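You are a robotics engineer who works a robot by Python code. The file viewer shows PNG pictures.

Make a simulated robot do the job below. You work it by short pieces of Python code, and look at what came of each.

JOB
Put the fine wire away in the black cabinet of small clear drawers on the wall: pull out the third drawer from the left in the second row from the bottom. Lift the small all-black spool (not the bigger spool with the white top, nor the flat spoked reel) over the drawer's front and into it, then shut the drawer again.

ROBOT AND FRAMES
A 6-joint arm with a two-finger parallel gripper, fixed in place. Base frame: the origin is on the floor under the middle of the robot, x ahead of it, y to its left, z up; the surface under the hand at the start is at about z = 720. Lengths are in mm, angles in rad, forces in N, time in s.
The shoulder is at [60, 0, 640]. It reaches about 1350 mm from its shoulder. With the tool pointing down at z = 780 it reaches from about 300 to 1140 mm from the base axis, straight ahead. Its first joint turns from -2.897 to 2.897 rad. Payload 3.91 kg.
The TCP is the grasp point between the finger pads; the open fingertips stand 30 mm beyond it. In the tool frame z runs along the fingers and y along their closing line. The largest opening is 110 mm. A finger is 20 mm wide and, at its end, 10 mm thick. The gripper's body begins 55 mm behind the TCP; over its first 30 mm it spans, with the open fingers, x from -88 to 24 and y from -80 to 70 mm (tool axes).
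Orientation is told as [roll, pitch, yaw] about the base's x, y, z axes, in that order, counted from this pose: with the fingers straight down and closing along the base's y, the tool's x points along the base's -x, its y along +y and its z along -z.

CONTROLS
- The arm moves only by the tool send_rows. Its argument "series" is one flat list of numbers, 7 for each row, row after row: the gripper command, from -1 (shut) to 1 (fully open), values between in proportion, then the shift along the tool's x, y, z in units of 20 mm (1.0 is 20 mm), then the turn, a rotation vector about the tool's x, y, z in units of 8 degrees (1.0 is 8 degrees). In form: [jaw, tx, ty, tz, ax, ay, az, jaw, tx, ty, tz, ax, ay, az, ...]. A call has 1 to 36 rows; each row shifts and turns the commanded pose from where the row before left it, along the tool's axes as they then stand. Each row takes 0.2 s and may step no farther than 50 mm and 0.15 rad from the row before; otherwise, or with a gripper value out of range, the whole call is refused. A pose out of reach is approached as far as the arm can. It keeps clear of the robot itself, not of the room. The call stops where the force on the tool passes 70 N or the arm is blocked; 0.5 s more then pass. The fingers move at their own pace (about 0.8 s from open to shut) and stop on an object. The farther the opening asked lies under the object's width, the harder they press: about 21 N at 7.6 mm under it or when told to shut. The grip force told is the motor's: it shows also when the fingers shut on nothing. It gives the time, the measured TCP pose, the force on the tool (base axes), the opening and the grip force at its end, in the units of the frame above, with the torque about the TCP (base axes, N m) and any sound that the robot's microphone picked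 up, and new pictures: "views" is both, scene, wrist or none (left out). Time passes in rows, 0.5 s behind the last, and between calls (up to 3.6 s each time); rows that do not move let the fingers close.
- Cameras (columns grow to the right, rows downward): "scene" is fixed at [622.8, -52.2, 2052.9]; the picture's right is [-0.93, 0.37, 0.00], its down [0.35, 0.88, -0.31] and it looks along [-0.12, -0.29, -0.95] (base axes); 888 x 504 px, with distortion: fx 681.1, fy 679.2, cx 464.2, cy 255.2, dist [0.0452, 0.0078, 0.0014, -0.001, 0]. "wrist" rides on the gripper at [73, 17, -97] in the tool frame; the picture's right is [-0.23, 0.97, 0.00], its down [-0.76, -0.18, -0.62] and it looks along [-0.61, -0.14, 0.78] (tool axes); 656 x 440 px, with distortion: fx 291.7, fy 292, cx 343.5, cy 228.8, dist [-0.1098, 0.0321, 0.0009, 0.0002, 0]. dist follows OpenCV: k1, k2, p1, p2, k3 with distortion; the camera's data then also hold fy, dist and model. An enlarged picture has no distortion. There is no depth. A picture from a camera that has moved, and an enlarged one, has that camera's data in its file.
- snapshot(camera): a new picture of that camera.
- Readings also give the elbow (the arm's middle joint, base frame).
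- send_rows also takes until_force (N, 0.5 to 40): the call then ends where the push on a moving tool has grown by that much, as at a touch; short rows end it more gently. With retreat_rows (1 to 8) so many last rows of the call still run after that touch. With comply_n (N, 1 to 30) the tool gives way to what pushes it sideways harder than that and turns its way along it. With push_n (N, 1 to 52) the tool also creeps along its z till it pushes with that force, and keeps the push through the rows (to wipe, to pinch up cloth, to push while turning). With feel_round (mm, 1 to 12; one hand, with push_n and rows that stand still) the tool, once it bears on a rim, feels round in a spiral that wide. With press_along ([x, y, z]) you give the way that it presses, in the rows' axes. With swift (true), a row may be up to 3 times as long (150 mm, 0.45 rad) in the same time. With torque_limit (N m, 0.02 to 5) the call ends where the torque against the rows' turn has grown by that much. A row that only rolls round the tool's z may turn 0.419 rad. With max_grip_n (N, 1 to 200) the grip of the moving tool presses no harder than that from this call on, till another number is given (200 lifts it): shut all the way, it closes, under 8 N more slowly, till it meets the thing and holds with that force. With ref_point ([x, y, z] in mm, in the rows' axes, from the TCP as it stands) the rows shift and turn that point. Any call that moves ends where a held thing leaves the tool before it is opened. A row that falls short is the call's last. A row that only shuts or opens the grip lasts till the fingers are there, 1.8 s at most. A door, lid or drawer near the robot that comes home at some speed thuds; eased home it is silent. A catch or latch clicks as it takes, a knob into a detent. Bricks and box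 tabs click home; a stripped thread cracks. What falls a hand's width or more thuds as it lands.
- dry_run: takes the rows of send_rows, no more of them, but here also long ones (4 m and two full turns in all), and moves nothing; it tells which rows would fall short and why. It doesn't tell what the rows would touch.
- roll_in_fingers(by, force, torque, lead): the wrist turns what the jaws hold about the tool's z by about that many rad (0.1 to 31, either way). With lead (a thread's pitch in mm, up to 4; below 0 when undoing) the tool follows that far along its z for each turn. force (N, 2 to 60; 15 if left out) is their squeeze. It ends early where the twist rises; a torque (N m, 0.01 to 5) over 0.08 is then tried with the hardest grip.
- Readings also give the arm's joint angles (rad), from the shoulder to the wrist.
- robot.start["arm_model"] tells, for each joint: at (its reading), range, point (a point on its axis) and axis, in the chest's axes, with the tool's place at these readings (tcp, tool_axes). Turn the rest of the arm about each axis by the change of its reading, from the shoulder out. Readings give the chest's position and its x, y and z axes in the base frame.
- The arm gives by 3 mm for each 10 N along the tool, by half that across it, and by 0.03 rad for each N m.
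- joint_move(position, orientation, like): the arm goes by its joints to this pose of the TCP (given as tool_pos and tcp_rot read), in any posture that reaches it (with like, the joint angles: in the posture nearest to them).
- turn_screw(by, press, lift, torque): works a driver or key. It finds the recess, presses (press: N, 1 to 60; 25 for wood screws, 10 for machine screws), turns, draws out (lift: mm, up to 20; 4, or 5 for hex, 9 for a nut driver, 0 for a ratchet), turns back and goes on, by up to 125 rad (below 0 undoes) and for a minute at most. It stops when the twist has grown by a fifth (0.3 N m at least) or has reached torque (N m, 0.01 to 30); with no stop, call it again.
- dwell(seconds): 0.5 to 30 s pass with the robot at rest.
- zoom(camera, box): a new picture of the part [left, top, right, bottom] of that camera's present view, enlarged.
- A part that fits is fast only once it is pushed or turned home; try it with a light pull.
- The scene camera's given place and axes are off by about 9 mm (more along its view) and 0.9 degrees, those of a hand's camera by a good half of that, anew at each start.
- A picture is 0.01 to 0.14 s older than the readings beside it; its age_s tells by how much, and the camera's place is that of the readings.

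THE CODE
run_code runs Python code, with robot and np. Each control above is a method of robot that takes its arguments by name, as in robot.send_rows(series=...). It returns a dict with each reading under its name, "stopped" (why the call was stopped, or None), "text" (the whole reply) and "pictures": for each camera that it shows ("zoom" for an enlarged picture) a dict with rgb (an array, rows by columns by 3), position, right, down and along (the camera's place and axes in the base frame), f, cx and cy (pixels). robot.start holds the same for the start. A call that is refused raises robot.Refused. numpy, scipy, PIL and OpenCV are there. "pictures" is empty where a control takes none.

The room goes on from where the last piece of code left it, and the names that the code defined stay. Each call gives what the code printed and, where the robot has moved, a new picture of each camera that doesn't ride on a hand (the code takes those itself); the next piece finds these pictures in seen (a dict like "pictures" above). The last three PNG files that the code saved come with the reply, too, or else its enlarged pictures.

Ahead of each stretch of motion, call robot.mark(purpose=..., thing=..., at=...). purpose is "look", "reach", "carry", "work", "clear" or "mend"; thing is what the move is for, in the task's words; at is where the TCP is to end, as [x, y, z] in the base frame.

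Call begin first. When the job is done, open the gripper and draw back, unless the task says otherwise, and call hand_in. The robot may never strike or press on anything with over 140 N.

Request:
begin()

```text
The code runs in /workdir/runs/start0.
time: 0.0
tool_pos: [626.7, 11.7, 1118.2]
tcp_rot: [0.0, 0.002, 0.0]
contact_force: [-0.1, 0.2, 0.5]
moment: [-0.03, 0.02, 0.01]
width: 109.8
finger_force: 0.0
joint angles: [-0.021, -0.042, 0.0, 1.529, 0.0, 1.651, 0.021]
elbow: [79.5, -1.1, 1234.3]
chest position: [61.6, -0.7, 639.6]
chest axes: [[1.0, 0.0, -0.0028], [0.0, 1.0, 0.0], [0.0028, 0.0, 1.0]]
at 0 s; pictures: scene
```

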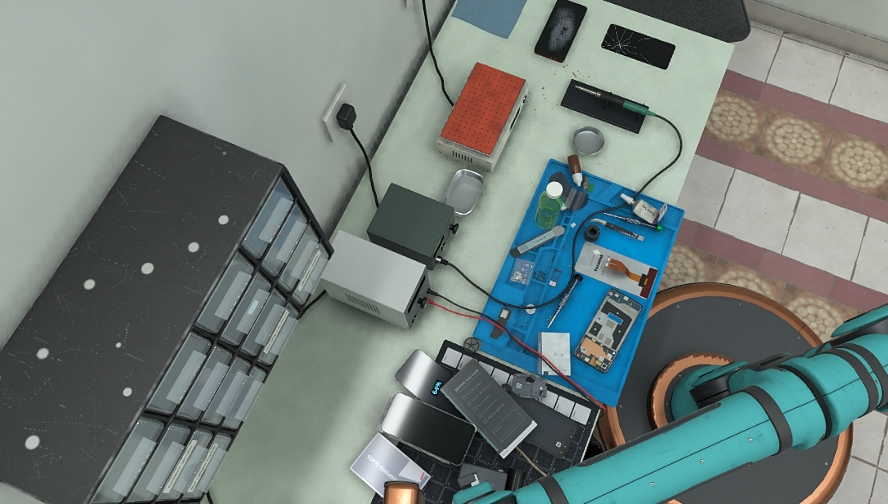

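```python
print({k:v for k,v in robot.start.items() if k not in ('pictures',)})
from PIL import Image
s=robot.snapshot(camera='wrist')
p=s['pictures']['wrist']
print({k:v for k,v in p.items() if k!='rgb'})
Image.fromarray(p['rgb']).resize((1312,880),Image.LANCZOS).save('w0.png')
w0=p
z=robot.zoom(camera='scene',box=[470,130,700,300])
Image.fromarray(z['pictures']['zoom']['rgb']).save('z0.png')
print({k:v for k,v in z['pictures']['zoom'].items() if k!='rgb'})
z=robot.zoom(camera='scene',box=[60,150,400,504])
Image.fromarray(z['pictures']['zoom']['rgb']).save('z1.png')
```

```text
{'stopped': None, 'text': 'time: 0.0\ntool_pos: [626.7, 11.7, 1118.2]\ntcp_rot: [0.0, 0.002, 0.0]\ncontact_force: [-0.1, 0.2, 0.5]\nmoment: [-0.03, 0.02, 0.01]\nwidth: 109.8\nfinger_force: 0.0\njoint angles: [-0.021, -0.042, 0.0, 1.529, 0.0, 1.651, 0.021]\nelbow: [79.5, -1.1, 1234.3]\nchest position: [61.6, -0.7, 639.6]\nchest axes: [[1.0, 0.0, -0.0028], [0.0, 1.0, 0.0], [0.0028, 0.0, 1.0]]', 'time': 0.0, 'tool_pos': [626.7, 11.7, 1118.2], 'tcp_rot': [0.0, 0.002, 0.0], 'contact_force': [-0.1, 0.2, 0.5], 'moment': [-0.03, 0.02, 0.01], 'width': 109.8, 'finger_force': 0.0, 'joint angles': [-0.021, -0.042, 0.0, 1.529, 0.0, 1.651, 0.021], 'elbow': [79.5, -1.1, 1234.3], 'chest position': [61.6, -0.7, 639.6], 'chest axes': [[1.0, 0.0, -0.0028], [0.0, 1.0, 0.0], [0.0028, 0.0, 1.0]], 'arm_model': {'at': [-0.02129, -0.04136, 0.0, 1.52961, -0.00017, 1.65143, 0.02112], 'range': [[-2.86234, 2.86234], [-1.46608, 2.05949], [0.0, 0.0], [0.03491, 2.56563], [-2.86234, 2.86234], [-2.00713, 2.00713], [-3.00197, 3.00197]], 'point': [[-1.4, 0.0, -149.3], [-1.8, 0.0, 0.7], [-9.6, -0.2, 178.4], [18.3, 0.4, 595.0], [188.7, 4.1, 655.9], [559.4, 12.0, 687.6], [559.7, 11.9, 617.6]], 'axis': [[0.0028, 0.0, -1.0], [-0.0213,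 0.9998, 0.0], [0.0, 0.0, 0.0], [-0.0213, 0.9998, 0.0], [0.9961, 0.0212, 0.0852], [-0.0213, 0.9998, -0.0003], [0.0046, -0.0002, -1.0]], 'slides': [False, False, False, False, False, False, False], 'tcp': [560.3, 11.9, 482.7], 'tool_axes': [[-1.0, -0.0001, -0.0046], [-0.0001, 1.0, -0.0002], [0.0046, -0.0002, -1.0]]}}
{'position': array([ 553.9,   29.2, 1214.2]), 'right': array([ 2.278e-01,  9.737e-01, -3.000e-04]), 'down': array([ 0.7615, -0.178 ,  0.6233]), 'along': array([ 0.6068, -0.1422, -0.782 ]), 'f': 291.7, 'cx': 343.5, 'cy': 228.8, 'fy': 292.0, 'dist': array([-0.1098,  0.0321,  0.0009,  0.0002,  0.    ]), 'model': 'radial', 'age_s': 0.044}
{'position': array([ 622.8,  -52.2, 2052.9]), 'right': array([-0.9287,  0.3709,  0.    ]), 'down': array([ 0.3526,  0.8829, -0.3099]), 'along': array([-0.115 , -0.2878, -0.9508]), 'f': 2017.8, 'cx': 87.6, 'cy': 371.6, 'age_s': 0.086}
at 0 s; pictures: w0.png, z0.png, z1.png
```

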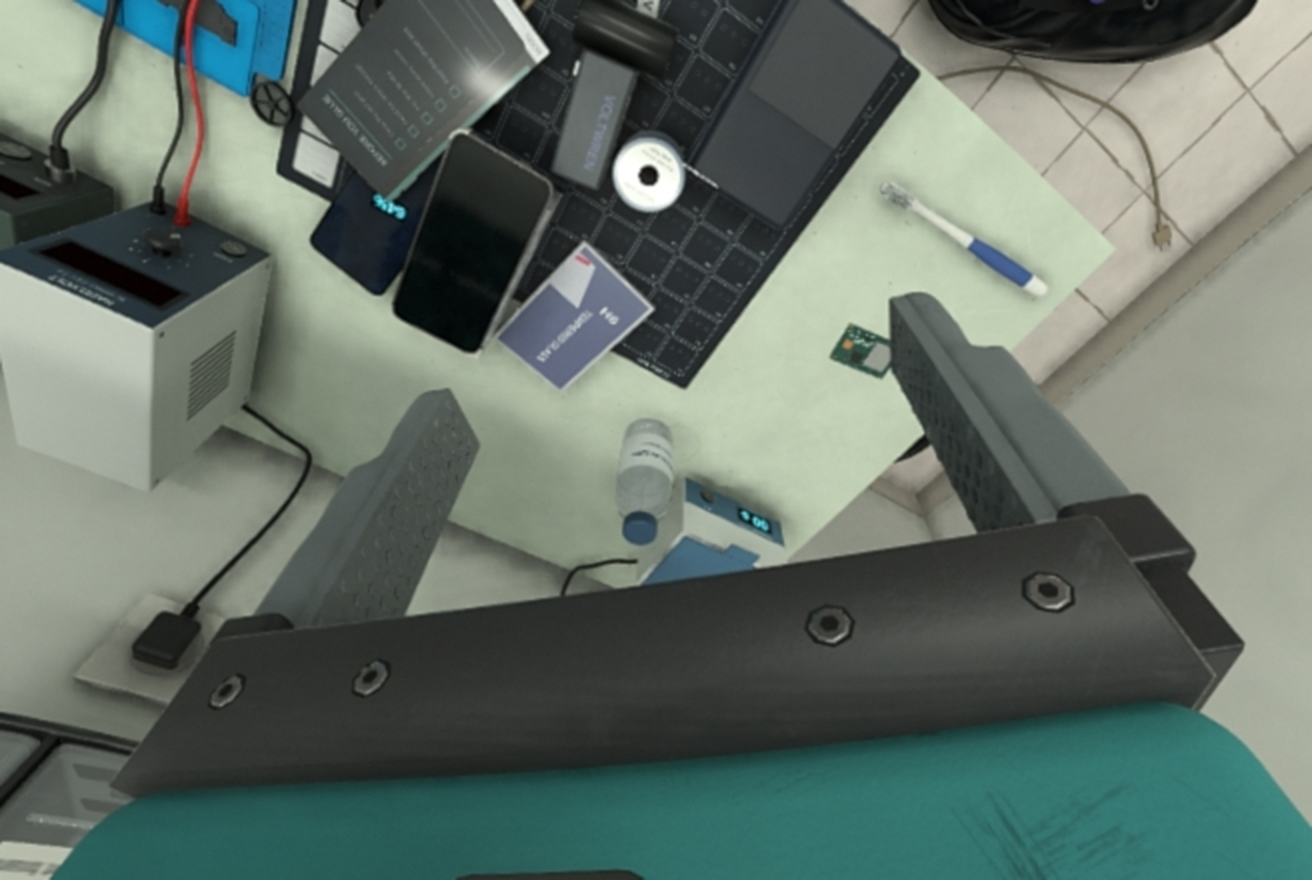

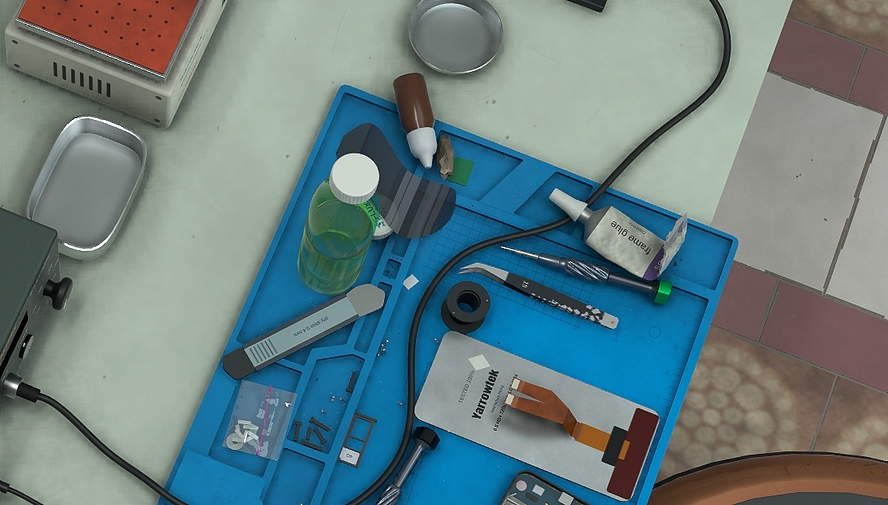

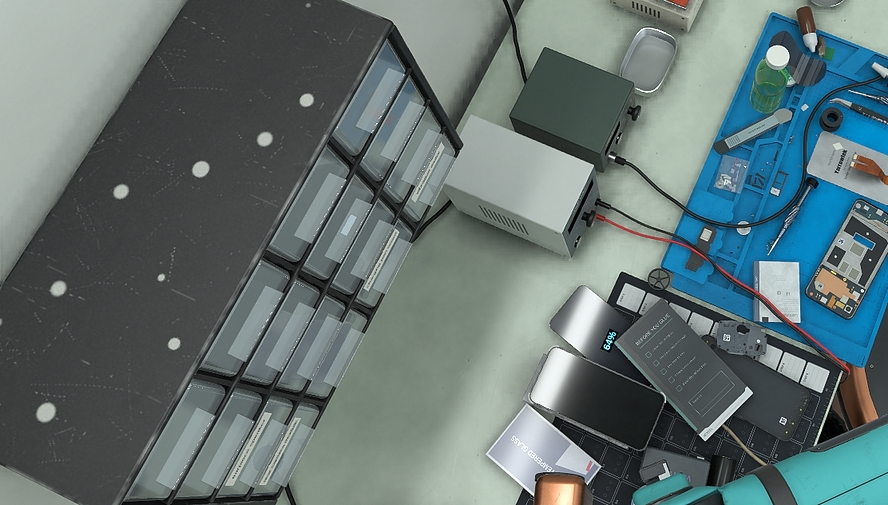

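```python
import cv2
sc=robot.start['pictures']['scene']
print({k:v for k,v in sc.items() if k!='rgb'})
def Z(box,name,cam='scene'):
    z=robot.zoom(camera=cam,box=box)['pictures']['zoom']
    Image.fromarray(z['rgb']).save(name); print(name,z['rgb'].shape,{k:v for k,v in z.items() if k in('f','cx','cy')})
    return z
zs=Z([560,210,630,255],'z0.png')
zc1=Z([170,150,370,340],'z1.png')
zc2=Z([70,320,300,504],'z2.png')
```

```text
{'position': array([ 622.8,  -52.2, 2052.9]), 'right': array([-0.9287,  0.3709,  0.    ]), 'down': array([ 0.3526,  0.8829, -0.3099]), 'along': array([-0.115 , -0.2878, -0.9508]), 'f': 681.1, 'cx': 464.2, 'cy': 255.2, 'fy': 679.2, 'dist': array([ 0.0452,  0.0078,  0.0014, -0.001 ,  0.    ]), 'model': 'radial', 'age_s': 0.086}
z0.png (505, 888, 3) {'f': 7632.6, 'cx': -1019.9, 'cy': 507.3}
z1.png (505, 888, 3) {'f': 1807.5, 'cx': 955.2, 'cy': 279.4}
z2.png (505, 888, 3) {'f': 1875.9, 'cx': 1200.9, 'cy': -175.1}
at 0 s; pictures: z0.png, z1.png, z2.png
```

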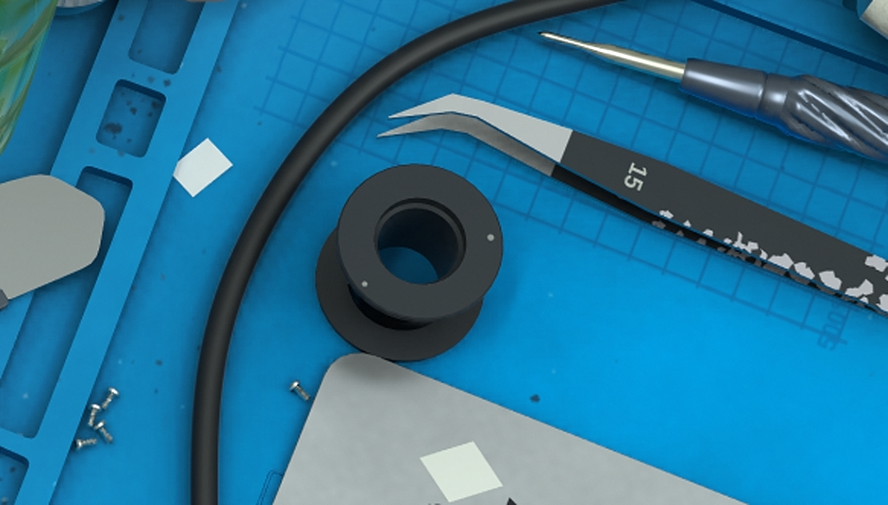

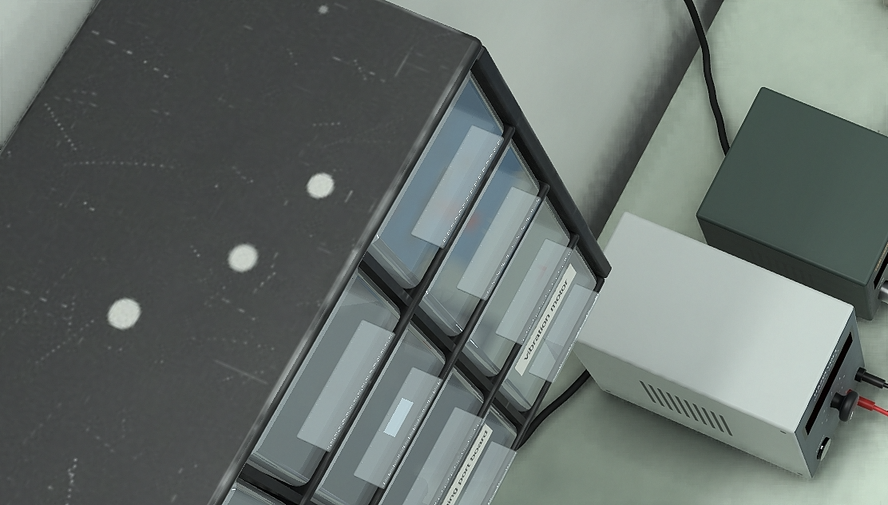

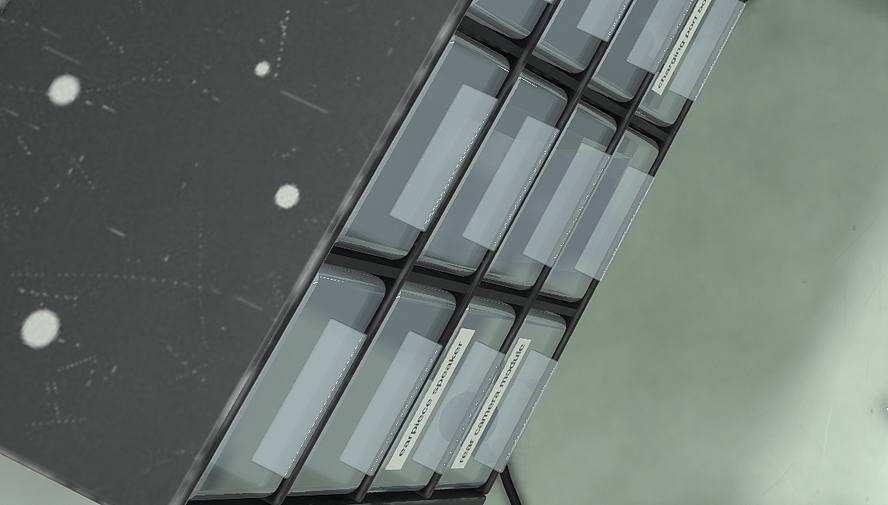

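```python
def ray(p,u,v):
    if 'dist' in p and p.get('dist') is not None:
        K=np.array([[p['f'],0,p['cx']],[0,p.get('fy',p['f']),p['cy']],[0,0,1]])
        xy=cv2.undistortPointsIter(np.array([[[u,v]]],float),K,np.array(p['dist'],float),None,None,(3,100,1e-9))[0,0]
    else:
        xy=[(u-p['cx'])/p['f'],(v-p['cy'])/p['f']]
    d=xy[0]*np.array(p['right'])+xy[1]*np.array(p['down'])+np.array(p['along'])
    return np.array(p['position'],float),d/np.linalg.norm(d)
def hit(p,u,v,ax,val):
    o,d=ray(p,u,v); return o+d*(val-o[ax])/d[ax]
def proj(p,X):
    X=np.atleast_2d(X)-np.array(p['position'])
    c=np.stack([X@np.array(p['right']),X@np.array(p['down']),X@np.array(p['along'])],1)
    K=np.array([[p['f'],0,p['cx']],[0,p.get('fy',p['f']),p['cy']],[0,0,1]])
    return cv2.projectPoints(c,np.zeros(3),np.zeros(3),K,np.array(p.get('dist',np.zeros(5)),float))[0][:,0]
def tri(rs):
    A=np.zeros((3,3));b=np.zeros(3)
    for o,d in rs:
        M=np.eye(3)-np.outer(d,d);A+=M;b+=M@o
    X=np.linalg.solve(A,b)
    return X,[np.linalg.norm(np.cross(X-o,d)) for o,d in rs]
np.set_printoptions(precision=3,suppress=True)
for uv in [(453,5),(335,235),(735,43),(680,200)]:
    print(uv,hit(sc,*uv,2,720))
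for uv in [(110,214),(225,260),(275,292)]:
    print(uv,hit(w0,*uv,2,720))
print('reel',tri([ray(sc,471.5,344),ray(w0,136.5,51)]))
print('spool', hit(zs,421,241,2,745),hit(zs,398,283,2,723),hit(zs,338,241,2,745),hit(zs,504,241,2,745))
for z_ in (1200,1300,1400):
    print(z_,hit(zc1,482,45,2,z_),hit(zc2,185,504,2,z_),hit(sc,161,115,2,z_))
zw=Z([0,330,110,440],'z0.png','wrist')
zc3=Z([215,250,310,370],'z1.png')
zc4=Z([130,410,250,504],'z2.png')
```

```text
(453, 5) [  257.865 -1035.387   720.   ]
(335, 235) [ 694.01  -596.152  720.   ]
(735, 43) [-297.03  -699.428  720.   ]
(680, 200) [  -6.105 -401.116  720.   ]
(110, 214) [ 778.148 -555.351  720.   ]
(225, 260) [ 965.869 -361.695  720.   ]
(275, 292) [1104.478 -286.406  720.   ]
reel (array([ 521.885, -273.973,  747.665]), [np.float64(2.993313053354199), np.float64(2.993313053354174)])
spool [ 201.728 -398.081  745.   ] [ 202.113 -397.98   723.   ] [ 215.78  -403.693  745.   ] [ 187.676 -392.469  745.   ]
1200 [ 699.983 -519.947 1200.   ] [1036.486 -187.832 1200.   ] [ 835.654 -659.069 1200.   ]
1300 [ 690.934 -465.105 1300.   ] [ 987.983 -171.929 1300.   ] [ 810.698 -587.916 1300.   ]
1400 [ 681.884 -410.263 1400.   ] [ 939.479 -156.027 1400.   ] [ 785.741 -516.762 1400.   ]
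z0.png (444, 656, 3) {'f': 1049.3, 'cx': 1371.6, 'cy': -390.7}
z1.png (505, 888, 3) {'f': 2868.1, 'cx': 1288.1, 'cy': 22.3}
z2.png (505, 888, 3) {'f': 3673.2, 'cx': 1901.4, 'cy': -823.3}
at 0 s; pictures: z0.png, z1.png, z2.png
```

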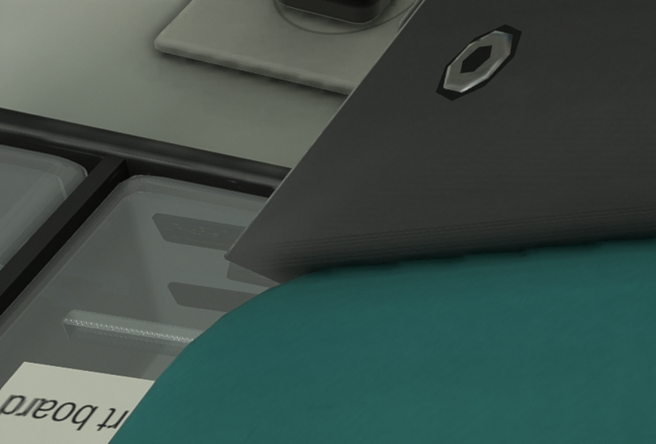

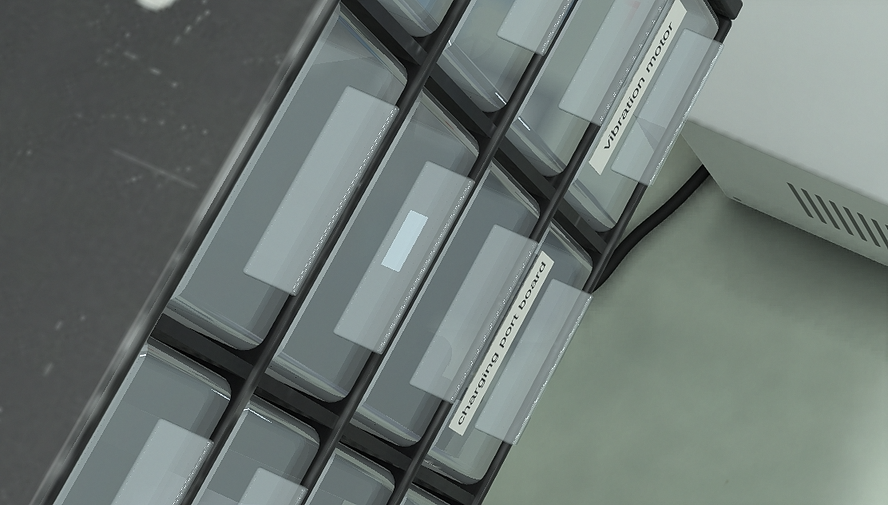

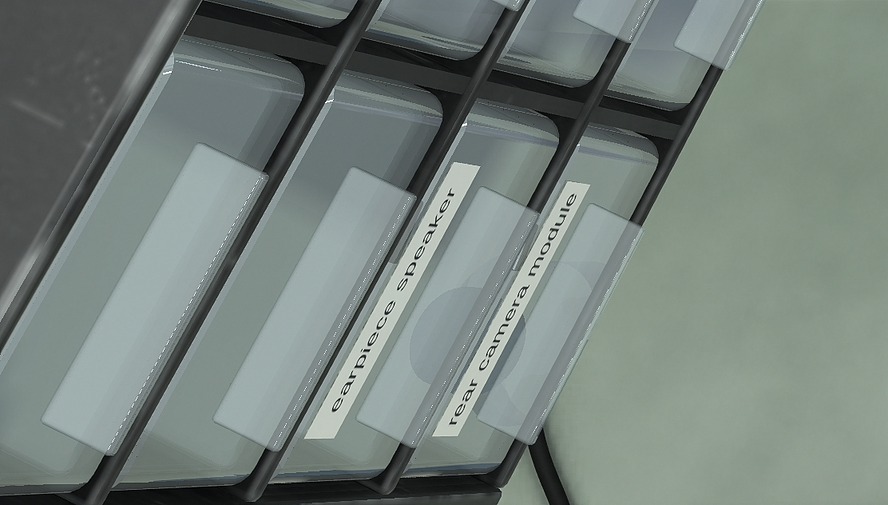

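```python
print('label BR',tri([ray(zc3,555,258),ray(zw,24,362)]))
print('tab R outer',tri([ray(zc3,591,294),ray(zw,63,322)]))
print('divider bottom',tri([ray(zc3,605,253),ray(zw,116,155)]))
A=hit(zc1,482,45,2,1400);B=hit(zc2,185,504,2,1400)
print(np.degrees(np.arctan2(*(B-A)[[1,0]])))
z=Z([250,275,300,345],'z0.png'); zc5=z
z=Z([0,380,50,440],'z1.png','wrist'); zw2=z
```

```text
label BR (array([ 765.554, -344.701, 1131.934]), [np.float64(0.03363242359599173), np.float64(0.03363242359620686)])
tab R outer (array([ 758.686, -330.388, 1126.956]), [np.float64(0.3100477027285324), np.float64(0.31004770272843457)])
divider bottom (array([ 754.927, -354.147, 1088.756]), [np.float64(0.9406794899602376), np.float64(0.9406794899604485)])
44.62398348070694
z0.png (505, 888, 3) {'f': 4916.3, 'cx': 1802.5, 'cy': -142.0}
z1.png (444, 656, 3) {'f': 1950.8, 'cx': 2550.0, 'cy': -1107.0}
at 0 s; pictures: z0.png, z1.png
```

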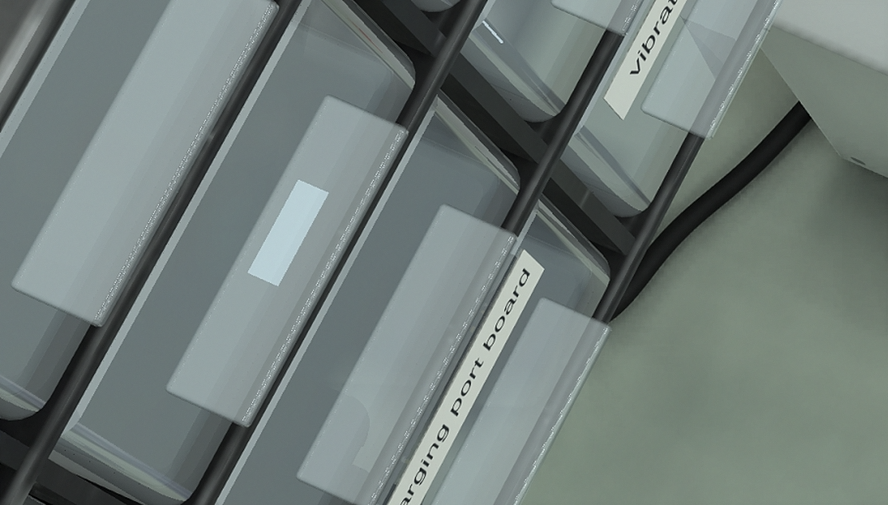

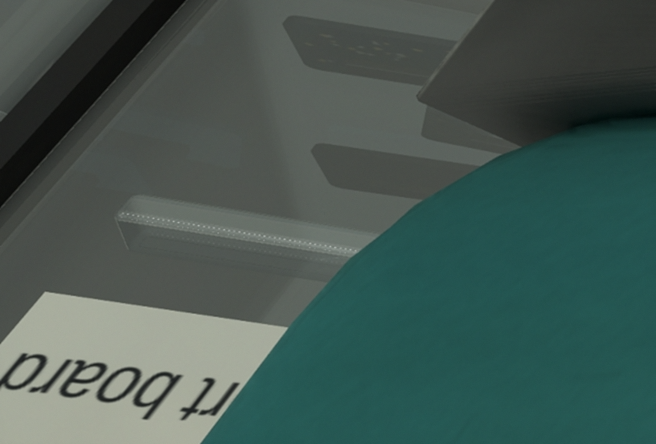

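```python
th=np.radians(44.8)
U=np.array([np.cos(th),np.sin(th),0]);W=np.array([np.sin(th),-np.cos(th),0]);ZZ=np.array([0,0,1.])
def c2b(u,w,z): return u*U+w*W+z*ZZ
def b2c(X): return np.array([X@U,X@W,X[2]])
def hitw(p,u,v,w):
    o,d=ray(p,u,v); return b2c(o+d*(w-o@W)/(d@W))
wf=b2c(np.array([765.554,-344.701,1131.9]))[1];print(wf)
for n,uv in dict(r4R=(348,86),r4L=(244,272),r3R=(429,161),r3L=(333,334),r2R=(495,225),r2L=(409,383),r1R=(555,279),r1L=(475,429)).items():
    print(n,hitw(zc3,*uv,wf))
a=hitw(zc3,495,225,wf)
print('outer',b2c(hit(zc3,538,242,2,a[2])),b2c(hit(zc3,452,403,2,a[2])))
print('drawer top corners',hitw(zc3,494,162,wf),hitw(zc3,352,425,wf))
print('wall',b2c(np.array([694,-596,720.])),b2c(np.array([965.9,-361.7,720.])))
print('spool',b2c(np.array([202,-398,735.])),'tcp',b2c(np.array(robot.start['tool_pos'])), 'scene cam',b2c(sc['position']))
zb=robot.zoom(camera='scene',box=[70,150,350,504])['pictures']['zoom']
uu,zz=np.meshgrid(np.arange(650,100,-0.5),np.arange(1450,1050,-0.5))
X=uu.reshape(-1,1)*U+wf*W+zz.reshape(-1,1)*ZZ
m=proj(zb,X).reshape(*uu.shape,2).astype(np.float32)
im=cv2.remap(zb['rgb'],m[...,0],m[...,1],cv2.INTER_CUBIC)
for zl in range(1050,1451,50): cv2.putText(im,str(zl),(0,(1450-zl)*2),0,0.5,(255,0,0),1); cv2.line(im,(0,(1450-zl)*2),(60,(1450-zl)*2),(255,0,0))
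for ul in range(150,651,50): cv2.putText(im,str(ul),((650-ul)*2,790),0,0.5,(255,0,0),1); cv2.line(im,((650-ul)*2,760),((650-ul)*2,800),(255,0,0))
Image.fromarray(im).save('rect.png')
```

```text
784.025280429345
r4R [ 305.265  784.025 1342.75 ]
r4L [ 358.88   784.025 1342.811]
r3R [ 305.247  784.025 1269.228]
r3L [ 359.689  784.025 1270.362]
r2R [ 305.894  784.025 1197.015]
r2L [ 359.54   784.025 1198.315]
r1R [ 305.543  784.025 1121.931]
r1L [ 360.305  784.025 1123.226]
outer [ 305.387  769.395 1197.015] [ 359.675  769.677 1197.015]
drawer top corners [ 291.944  784.025 1223.431] [ 378.346  784.025 1223.898]
wall [ 72.48 911.92 720.  ] [430.508 937.258 720.   ]
spool [-137.111  424.745  735.   ] tcp [ 452.932  433.292 1118.2  ] scene cam [ 405.139  475.886 2052.9  ]
at 0 s; pictures: rect.png
```

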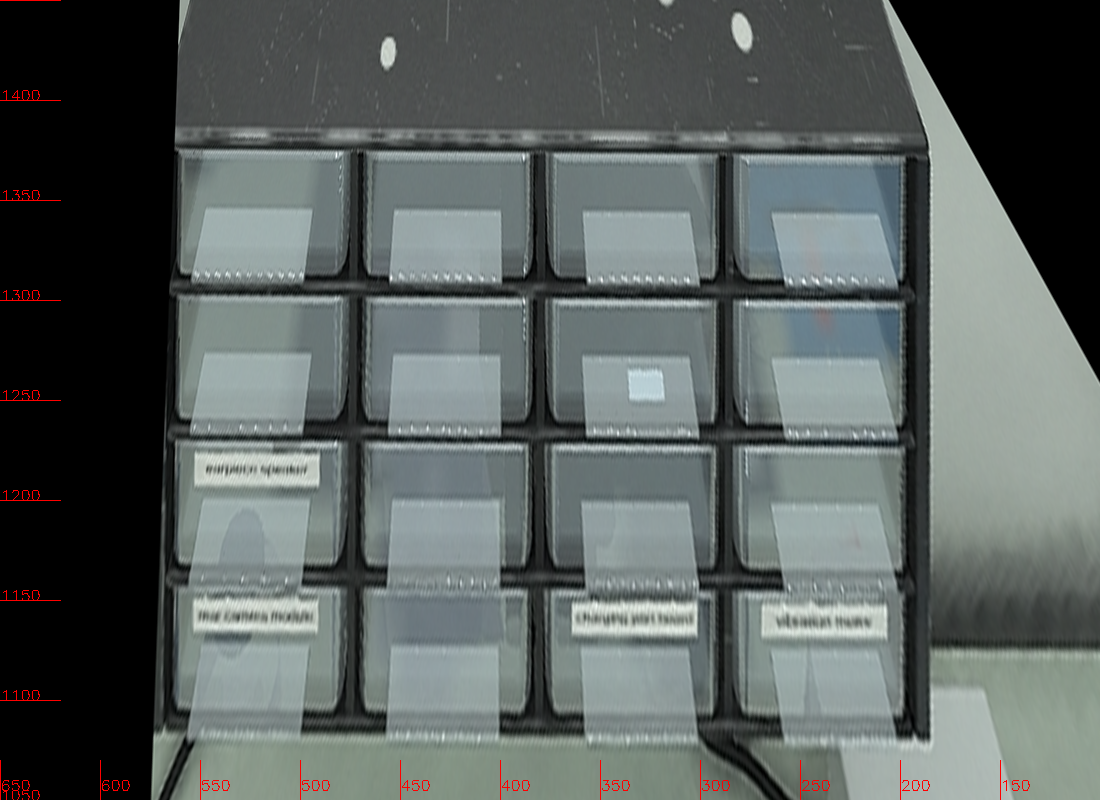

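```python
from scipy.spatial.transform import Rotation as Rot, Slerp
from scipy.interpolate import PchipInterpolator
R0=np.diag([-1.,1,-1])
def Rof(r): return Rot.from_euler('xyz',r['tcp_rot']).as_matrix()@R0
def Rty(tilt,yaw):  # tilt forward from straight down (deg), heading yaw (deg)
    return Rot.from_euler('xyz',[0,-tilt,yaw],degrees=True).as_matrix()@R0
YAW=np.degrees(th)-90
last=robot.start
def g_of(w): return float(np.clip(2*w/110-1,-1,1))
def rows_from(poses,P,R):
    out=[]
    for (p,r,g) in poses:
        t=R.T@(p-P)/20; a=Rot.from_matrix(R.T@r).as_rotvec()/np.radians(8)
        out+= [g,*map(float,t),*map(float,a)]; P,R=p,r
    return out
def ease(n,ramp=0.3):
    t=(np.arange(n)+0.5)/n
    v=np.minimum(1,np.minimum(t,1-t)/ramp); v=np.sin(v*np.pi/2)
    return np.cumsum(v)/v.sum()
def line(P0,Ra,P1,Rb,w0_,w1_,n):
    sl=Slerp([0,1],Rot.from_matrix([Ra,Rb]))
    return [(P0+(P1-P0)*s,sl(min(s,1)).as_matrix(),g_of(w0_+(w1_-w0_)*s)) for s in ease(n)]
def show(r):
    print('t',r['time'],'stopped',r['stopped'],'| tcp',r['tool_pos'],'cab',b2c(np.array(r['tool_pos'])),'rot',r['tcp_rot'],'F',r['contact_force'],'Fcab',b2c(np.array(r['contact_force'])),'M',r['moment'],'w',r['width'],'ff',r['finger_force'],'q',r['joint angles'])
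    ex=[l for l in r['text'].split('\n') if not l.startswith(('time','tool_pos','tcp_rot','contact_force','moment','width','finger_force','joint','elbow','chest'))]
    if ex: print(ex)
def cur(): return np.array(last['tool_pos']),Rof(last)
P,R=cur()
Rh=Rty(90,YAW);print(Rh)
pl=line(P,R,c2b(333,695,1195),Rh,110,78,17)
rows=rows_from(pl,P,R)
a=np.array(rows).reshape(-1,7);print(np.linalg.norm(a[:,1:4],axis=1).max()*20,np.linalg.norm(a[:,4:],axis=1).max()*np.radians(8))
print(robot.dry_run(series=rows)['text'])
zf1=Z([150,180,270,300],'z0.png','wrist');zf2=Z([420,130,560,270],'z1.png','wrist')
print(proj(w0,[P+R@np.array(v) for v in [(0,-55,30),(0,55,30),(10,-55,30),(-10,-55,30),(10,55,30),(-10,55,30)]]))
zg=Z([350,440,540,504],'z2.png')
```

```text
[[-0.     0.71   0.705]
 [ 0.     0.705 -0.71 ]
 [-1.    -0.    -0.   ]]
22.370976617935394 0.1291996352121296
every row is in reach
z0.png (444, 656, 3) {'f': 1026.0, 'cx': 816.7, 'cy': 180.7}
z1.png (444, 656, 3) {'f': 867.3, 'cx': -131.1, 'cy': 314.5}
[[241.999 209.561]
 [454.016 166.758]
 [233.713 193.989]
 [249.767 224.043]
 [453.792 147.611]
 [454.137 184.436]]
z2.png (505, 888, 3) {'f': 3199.4, 'cx': 533.0, 'cy': -706.5}
at 0 s; pictures: scene, z0.png, z1.png, z2.png
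```

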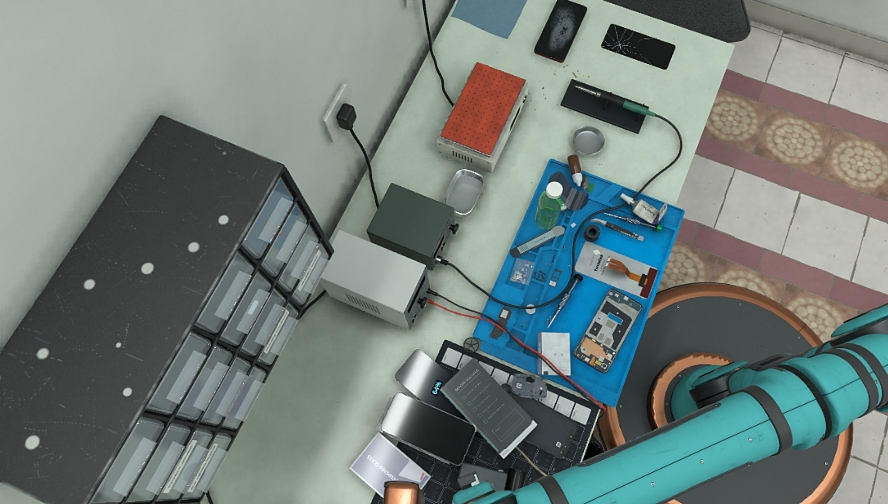

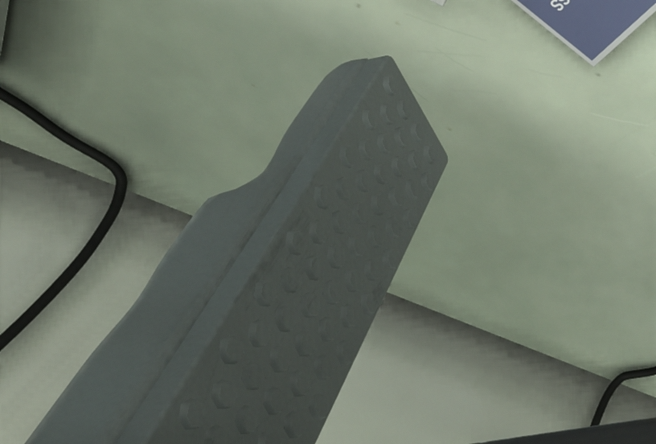

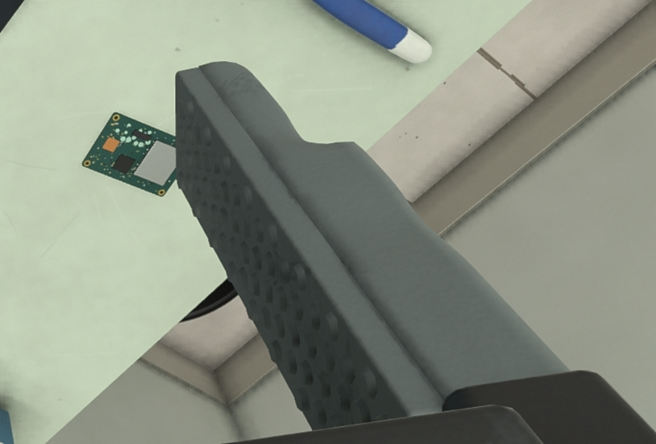

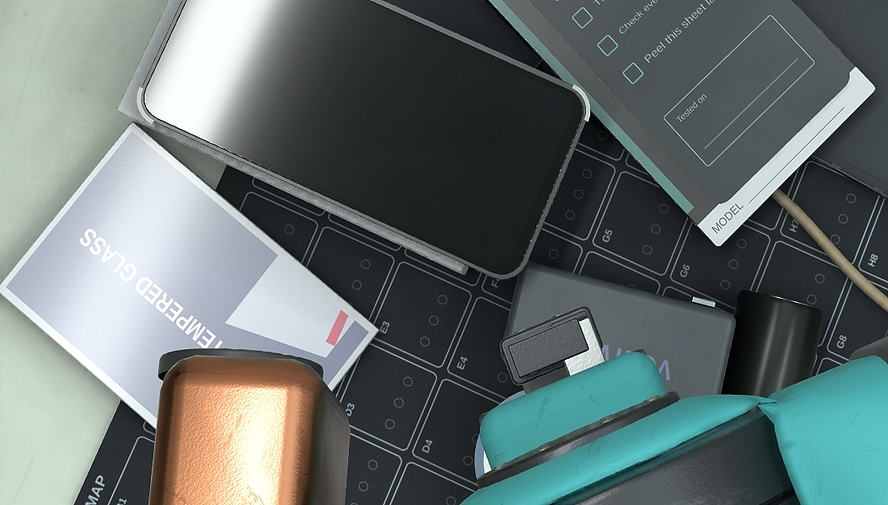

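```python
print([hit(sc,402,490,2,z_) for z_ in (1180,1220,1260)])
views=[(dict(robot.start),w0)]
robot.mark(purpose='reach',thing='pull tab of the third drawer from the left in the second row from the bottom',at=c2b(333,752,1195).tolist())
last=robot.send_rows(series=rows,views='both');show(last)
w1=last['pictures']['wrist'];r1=last;s1=last['pictures']['scene']
Image.fromarray(w1['rgb']).resize((1312,880),Image.LANCZOS).save('w1.png')
zs1=Z([240,260,360,380],'z0.png')
zw1=Z([230,80,470,240],'z1.png','wrist')
```

```text
[array([ 697.197,  -67.423, 1180.   ]), array([ 693.788,  -66.725, 1220.   ]), array([ 690.378,  -66.028, 1260.   ])]
t 4.5 stopped None | tcp [725.4, -260.1, 1196.3] cab [ 331.447  695.701 1196.3  ] rot [0.113, -1.566, -0.9] F [-0.6, -0.8, 0.9] Fcab [-0.989  0.145  0.9  ] M [-0.02, -0.01, 0.0] w 79.0 ff 0.0 q [0.215, -0.108, 0.0, 1.827, -1.794, 0.592, 1.84]
z0.png (505, 888, 3) {'f': 2864.2, 'cx': 1130.7, 'cy': -19.7}
z1.png (444, 656, 3) {'f': 760.9, 'cx': 309.7, 'cy': 410.6}
at 4 s; pictures: scene, w1.png, z0.png, z1.png
```

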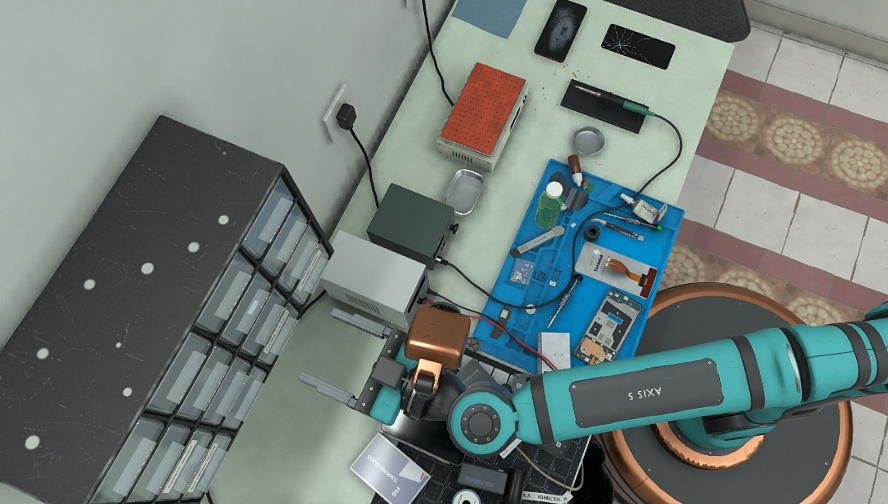

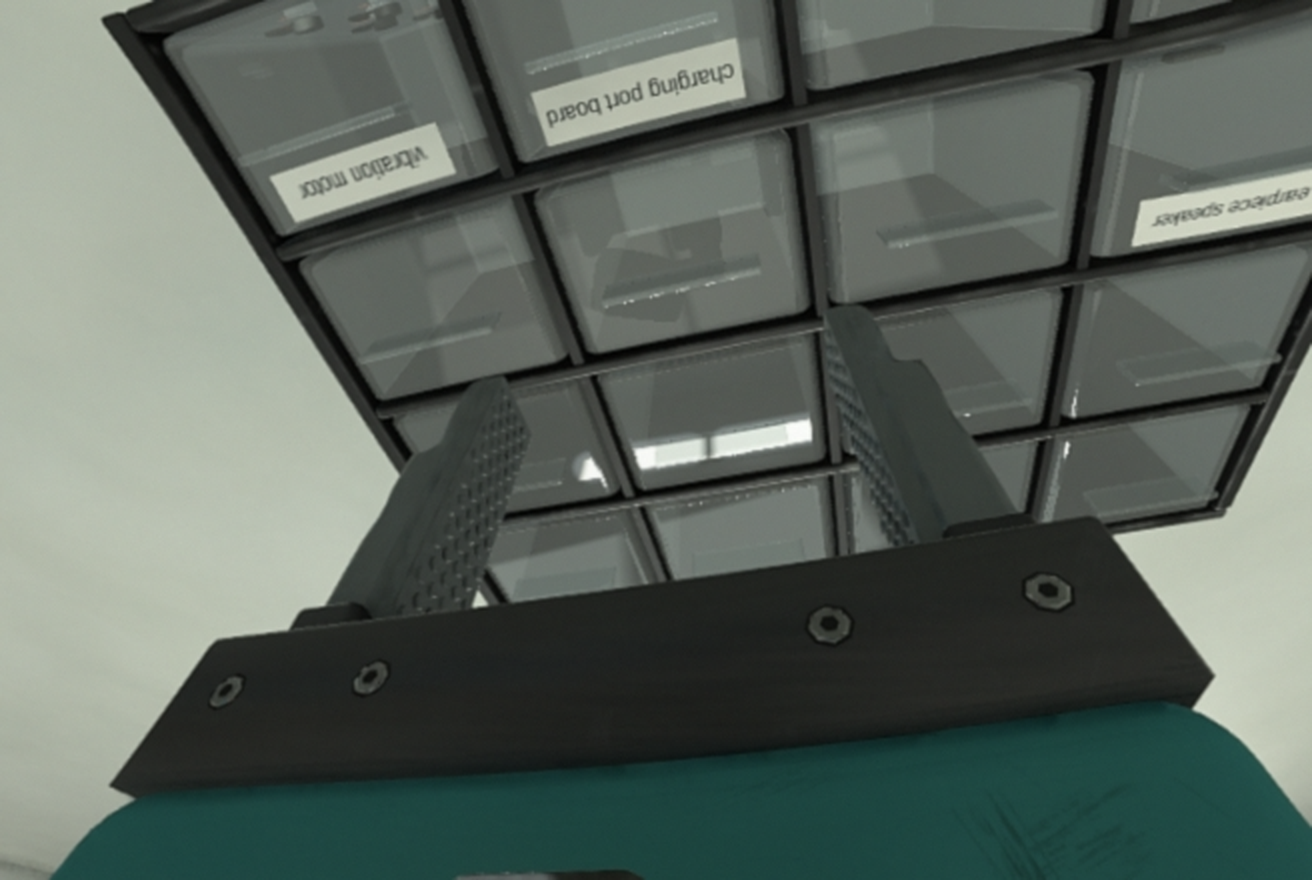

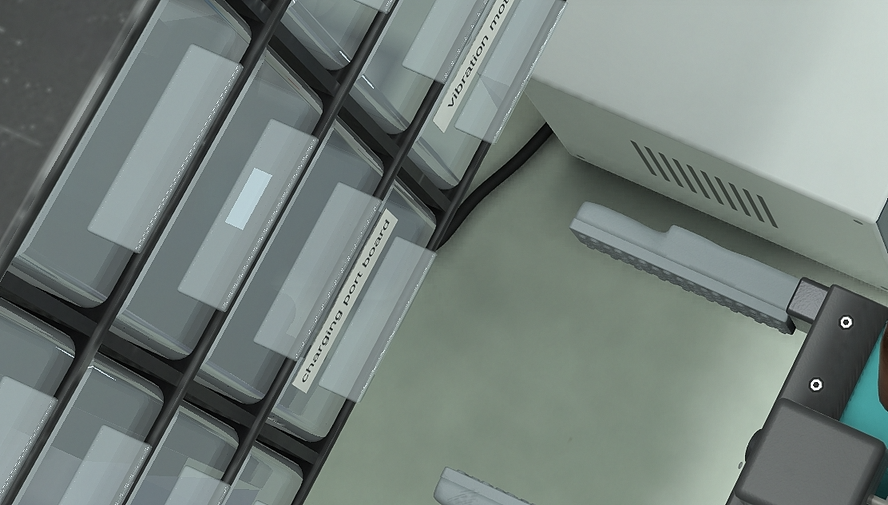

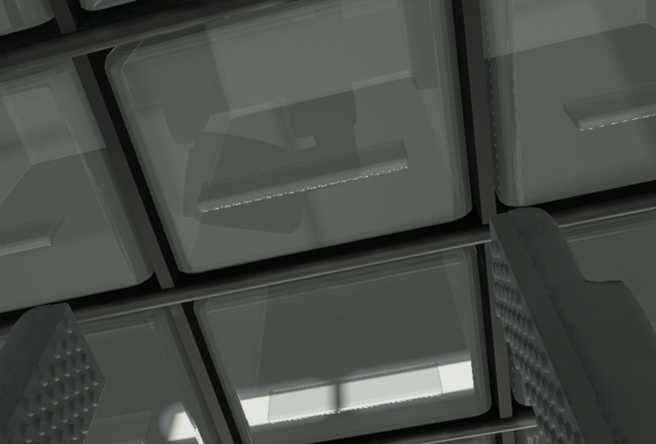

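```python
zw1a=Z([120,0,390,130],'z0.png','wrist')
zs1b=Z([270,295,380,400],'z1.png')
zs1c=Z([340,295,500,435],'z2.png')
```

```text
z0.png (444, 656, 3) {'f': 645.7, 'cx': 546.1, 'cy': 570.8}
z1.png (505, 888, 3) {'f': 3273.7, 'cx': 1110.0, 'cy': -190.7}
z2.png (505, 888, 3) {'f': 2461.0, 'cx': 603.1, 'cy': -143.9}
at 4 s; pictures: z0.png, z1.png, z2.png
```

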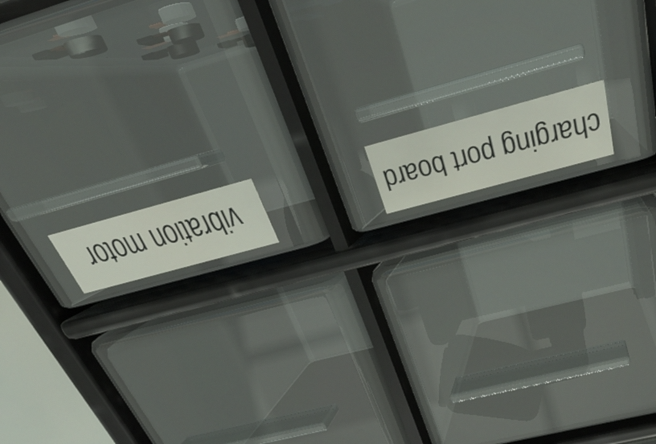

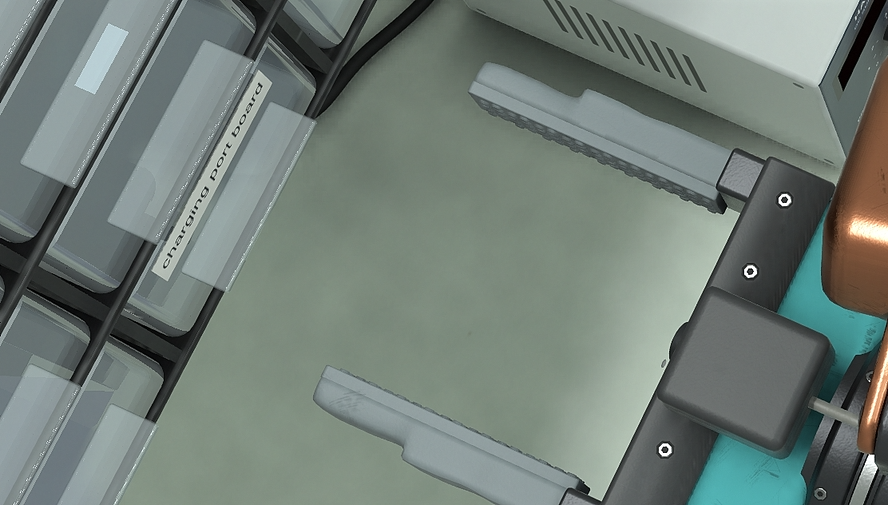

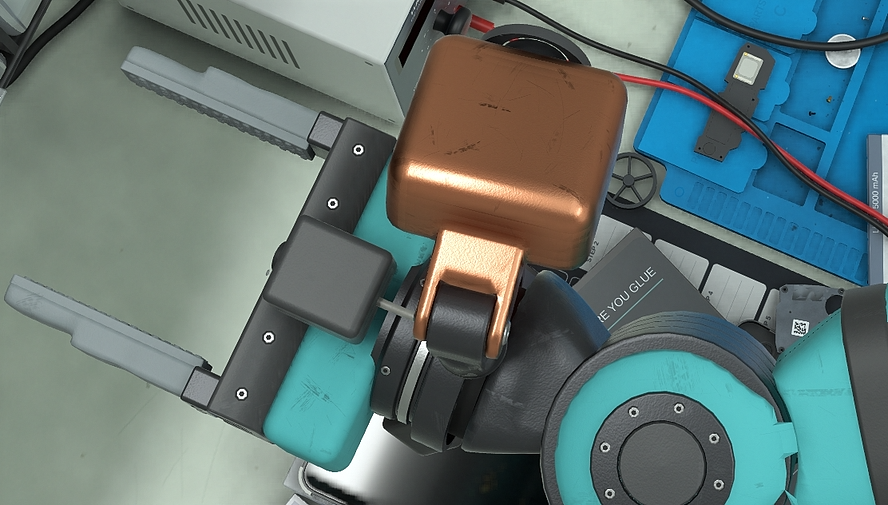

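```python
zw1b=Z([285,100,395,175],'z0.png','wrist')
im=zw1b['rgb'].astype(float);im=np.clip((im-60)*3.5,0,255).astype(np.uint8);Image.fromarray(im).resize((1312,888),Image.LANCZOS).save('z0.png')
zw1c=Z([500,60,656,280],'z1.png','wrist')
zs1d=Z([240,280,320,365],'z2.png')
```

```text
z0.png (444, 656, 3) {'f': 1654.8, 'cx': 348.6, 'cy': 749.6}
z1.png (444, 656, 3) {'f': 533.7, 'cx': -41.8, 'cy': 341.6}
z2.png (505, 888, 3) {'f': 4047.3, 'cx': 1532.6, 'cy': -146.5}
at 4 s; pictures: z0.png, z1.png, z2.png
```

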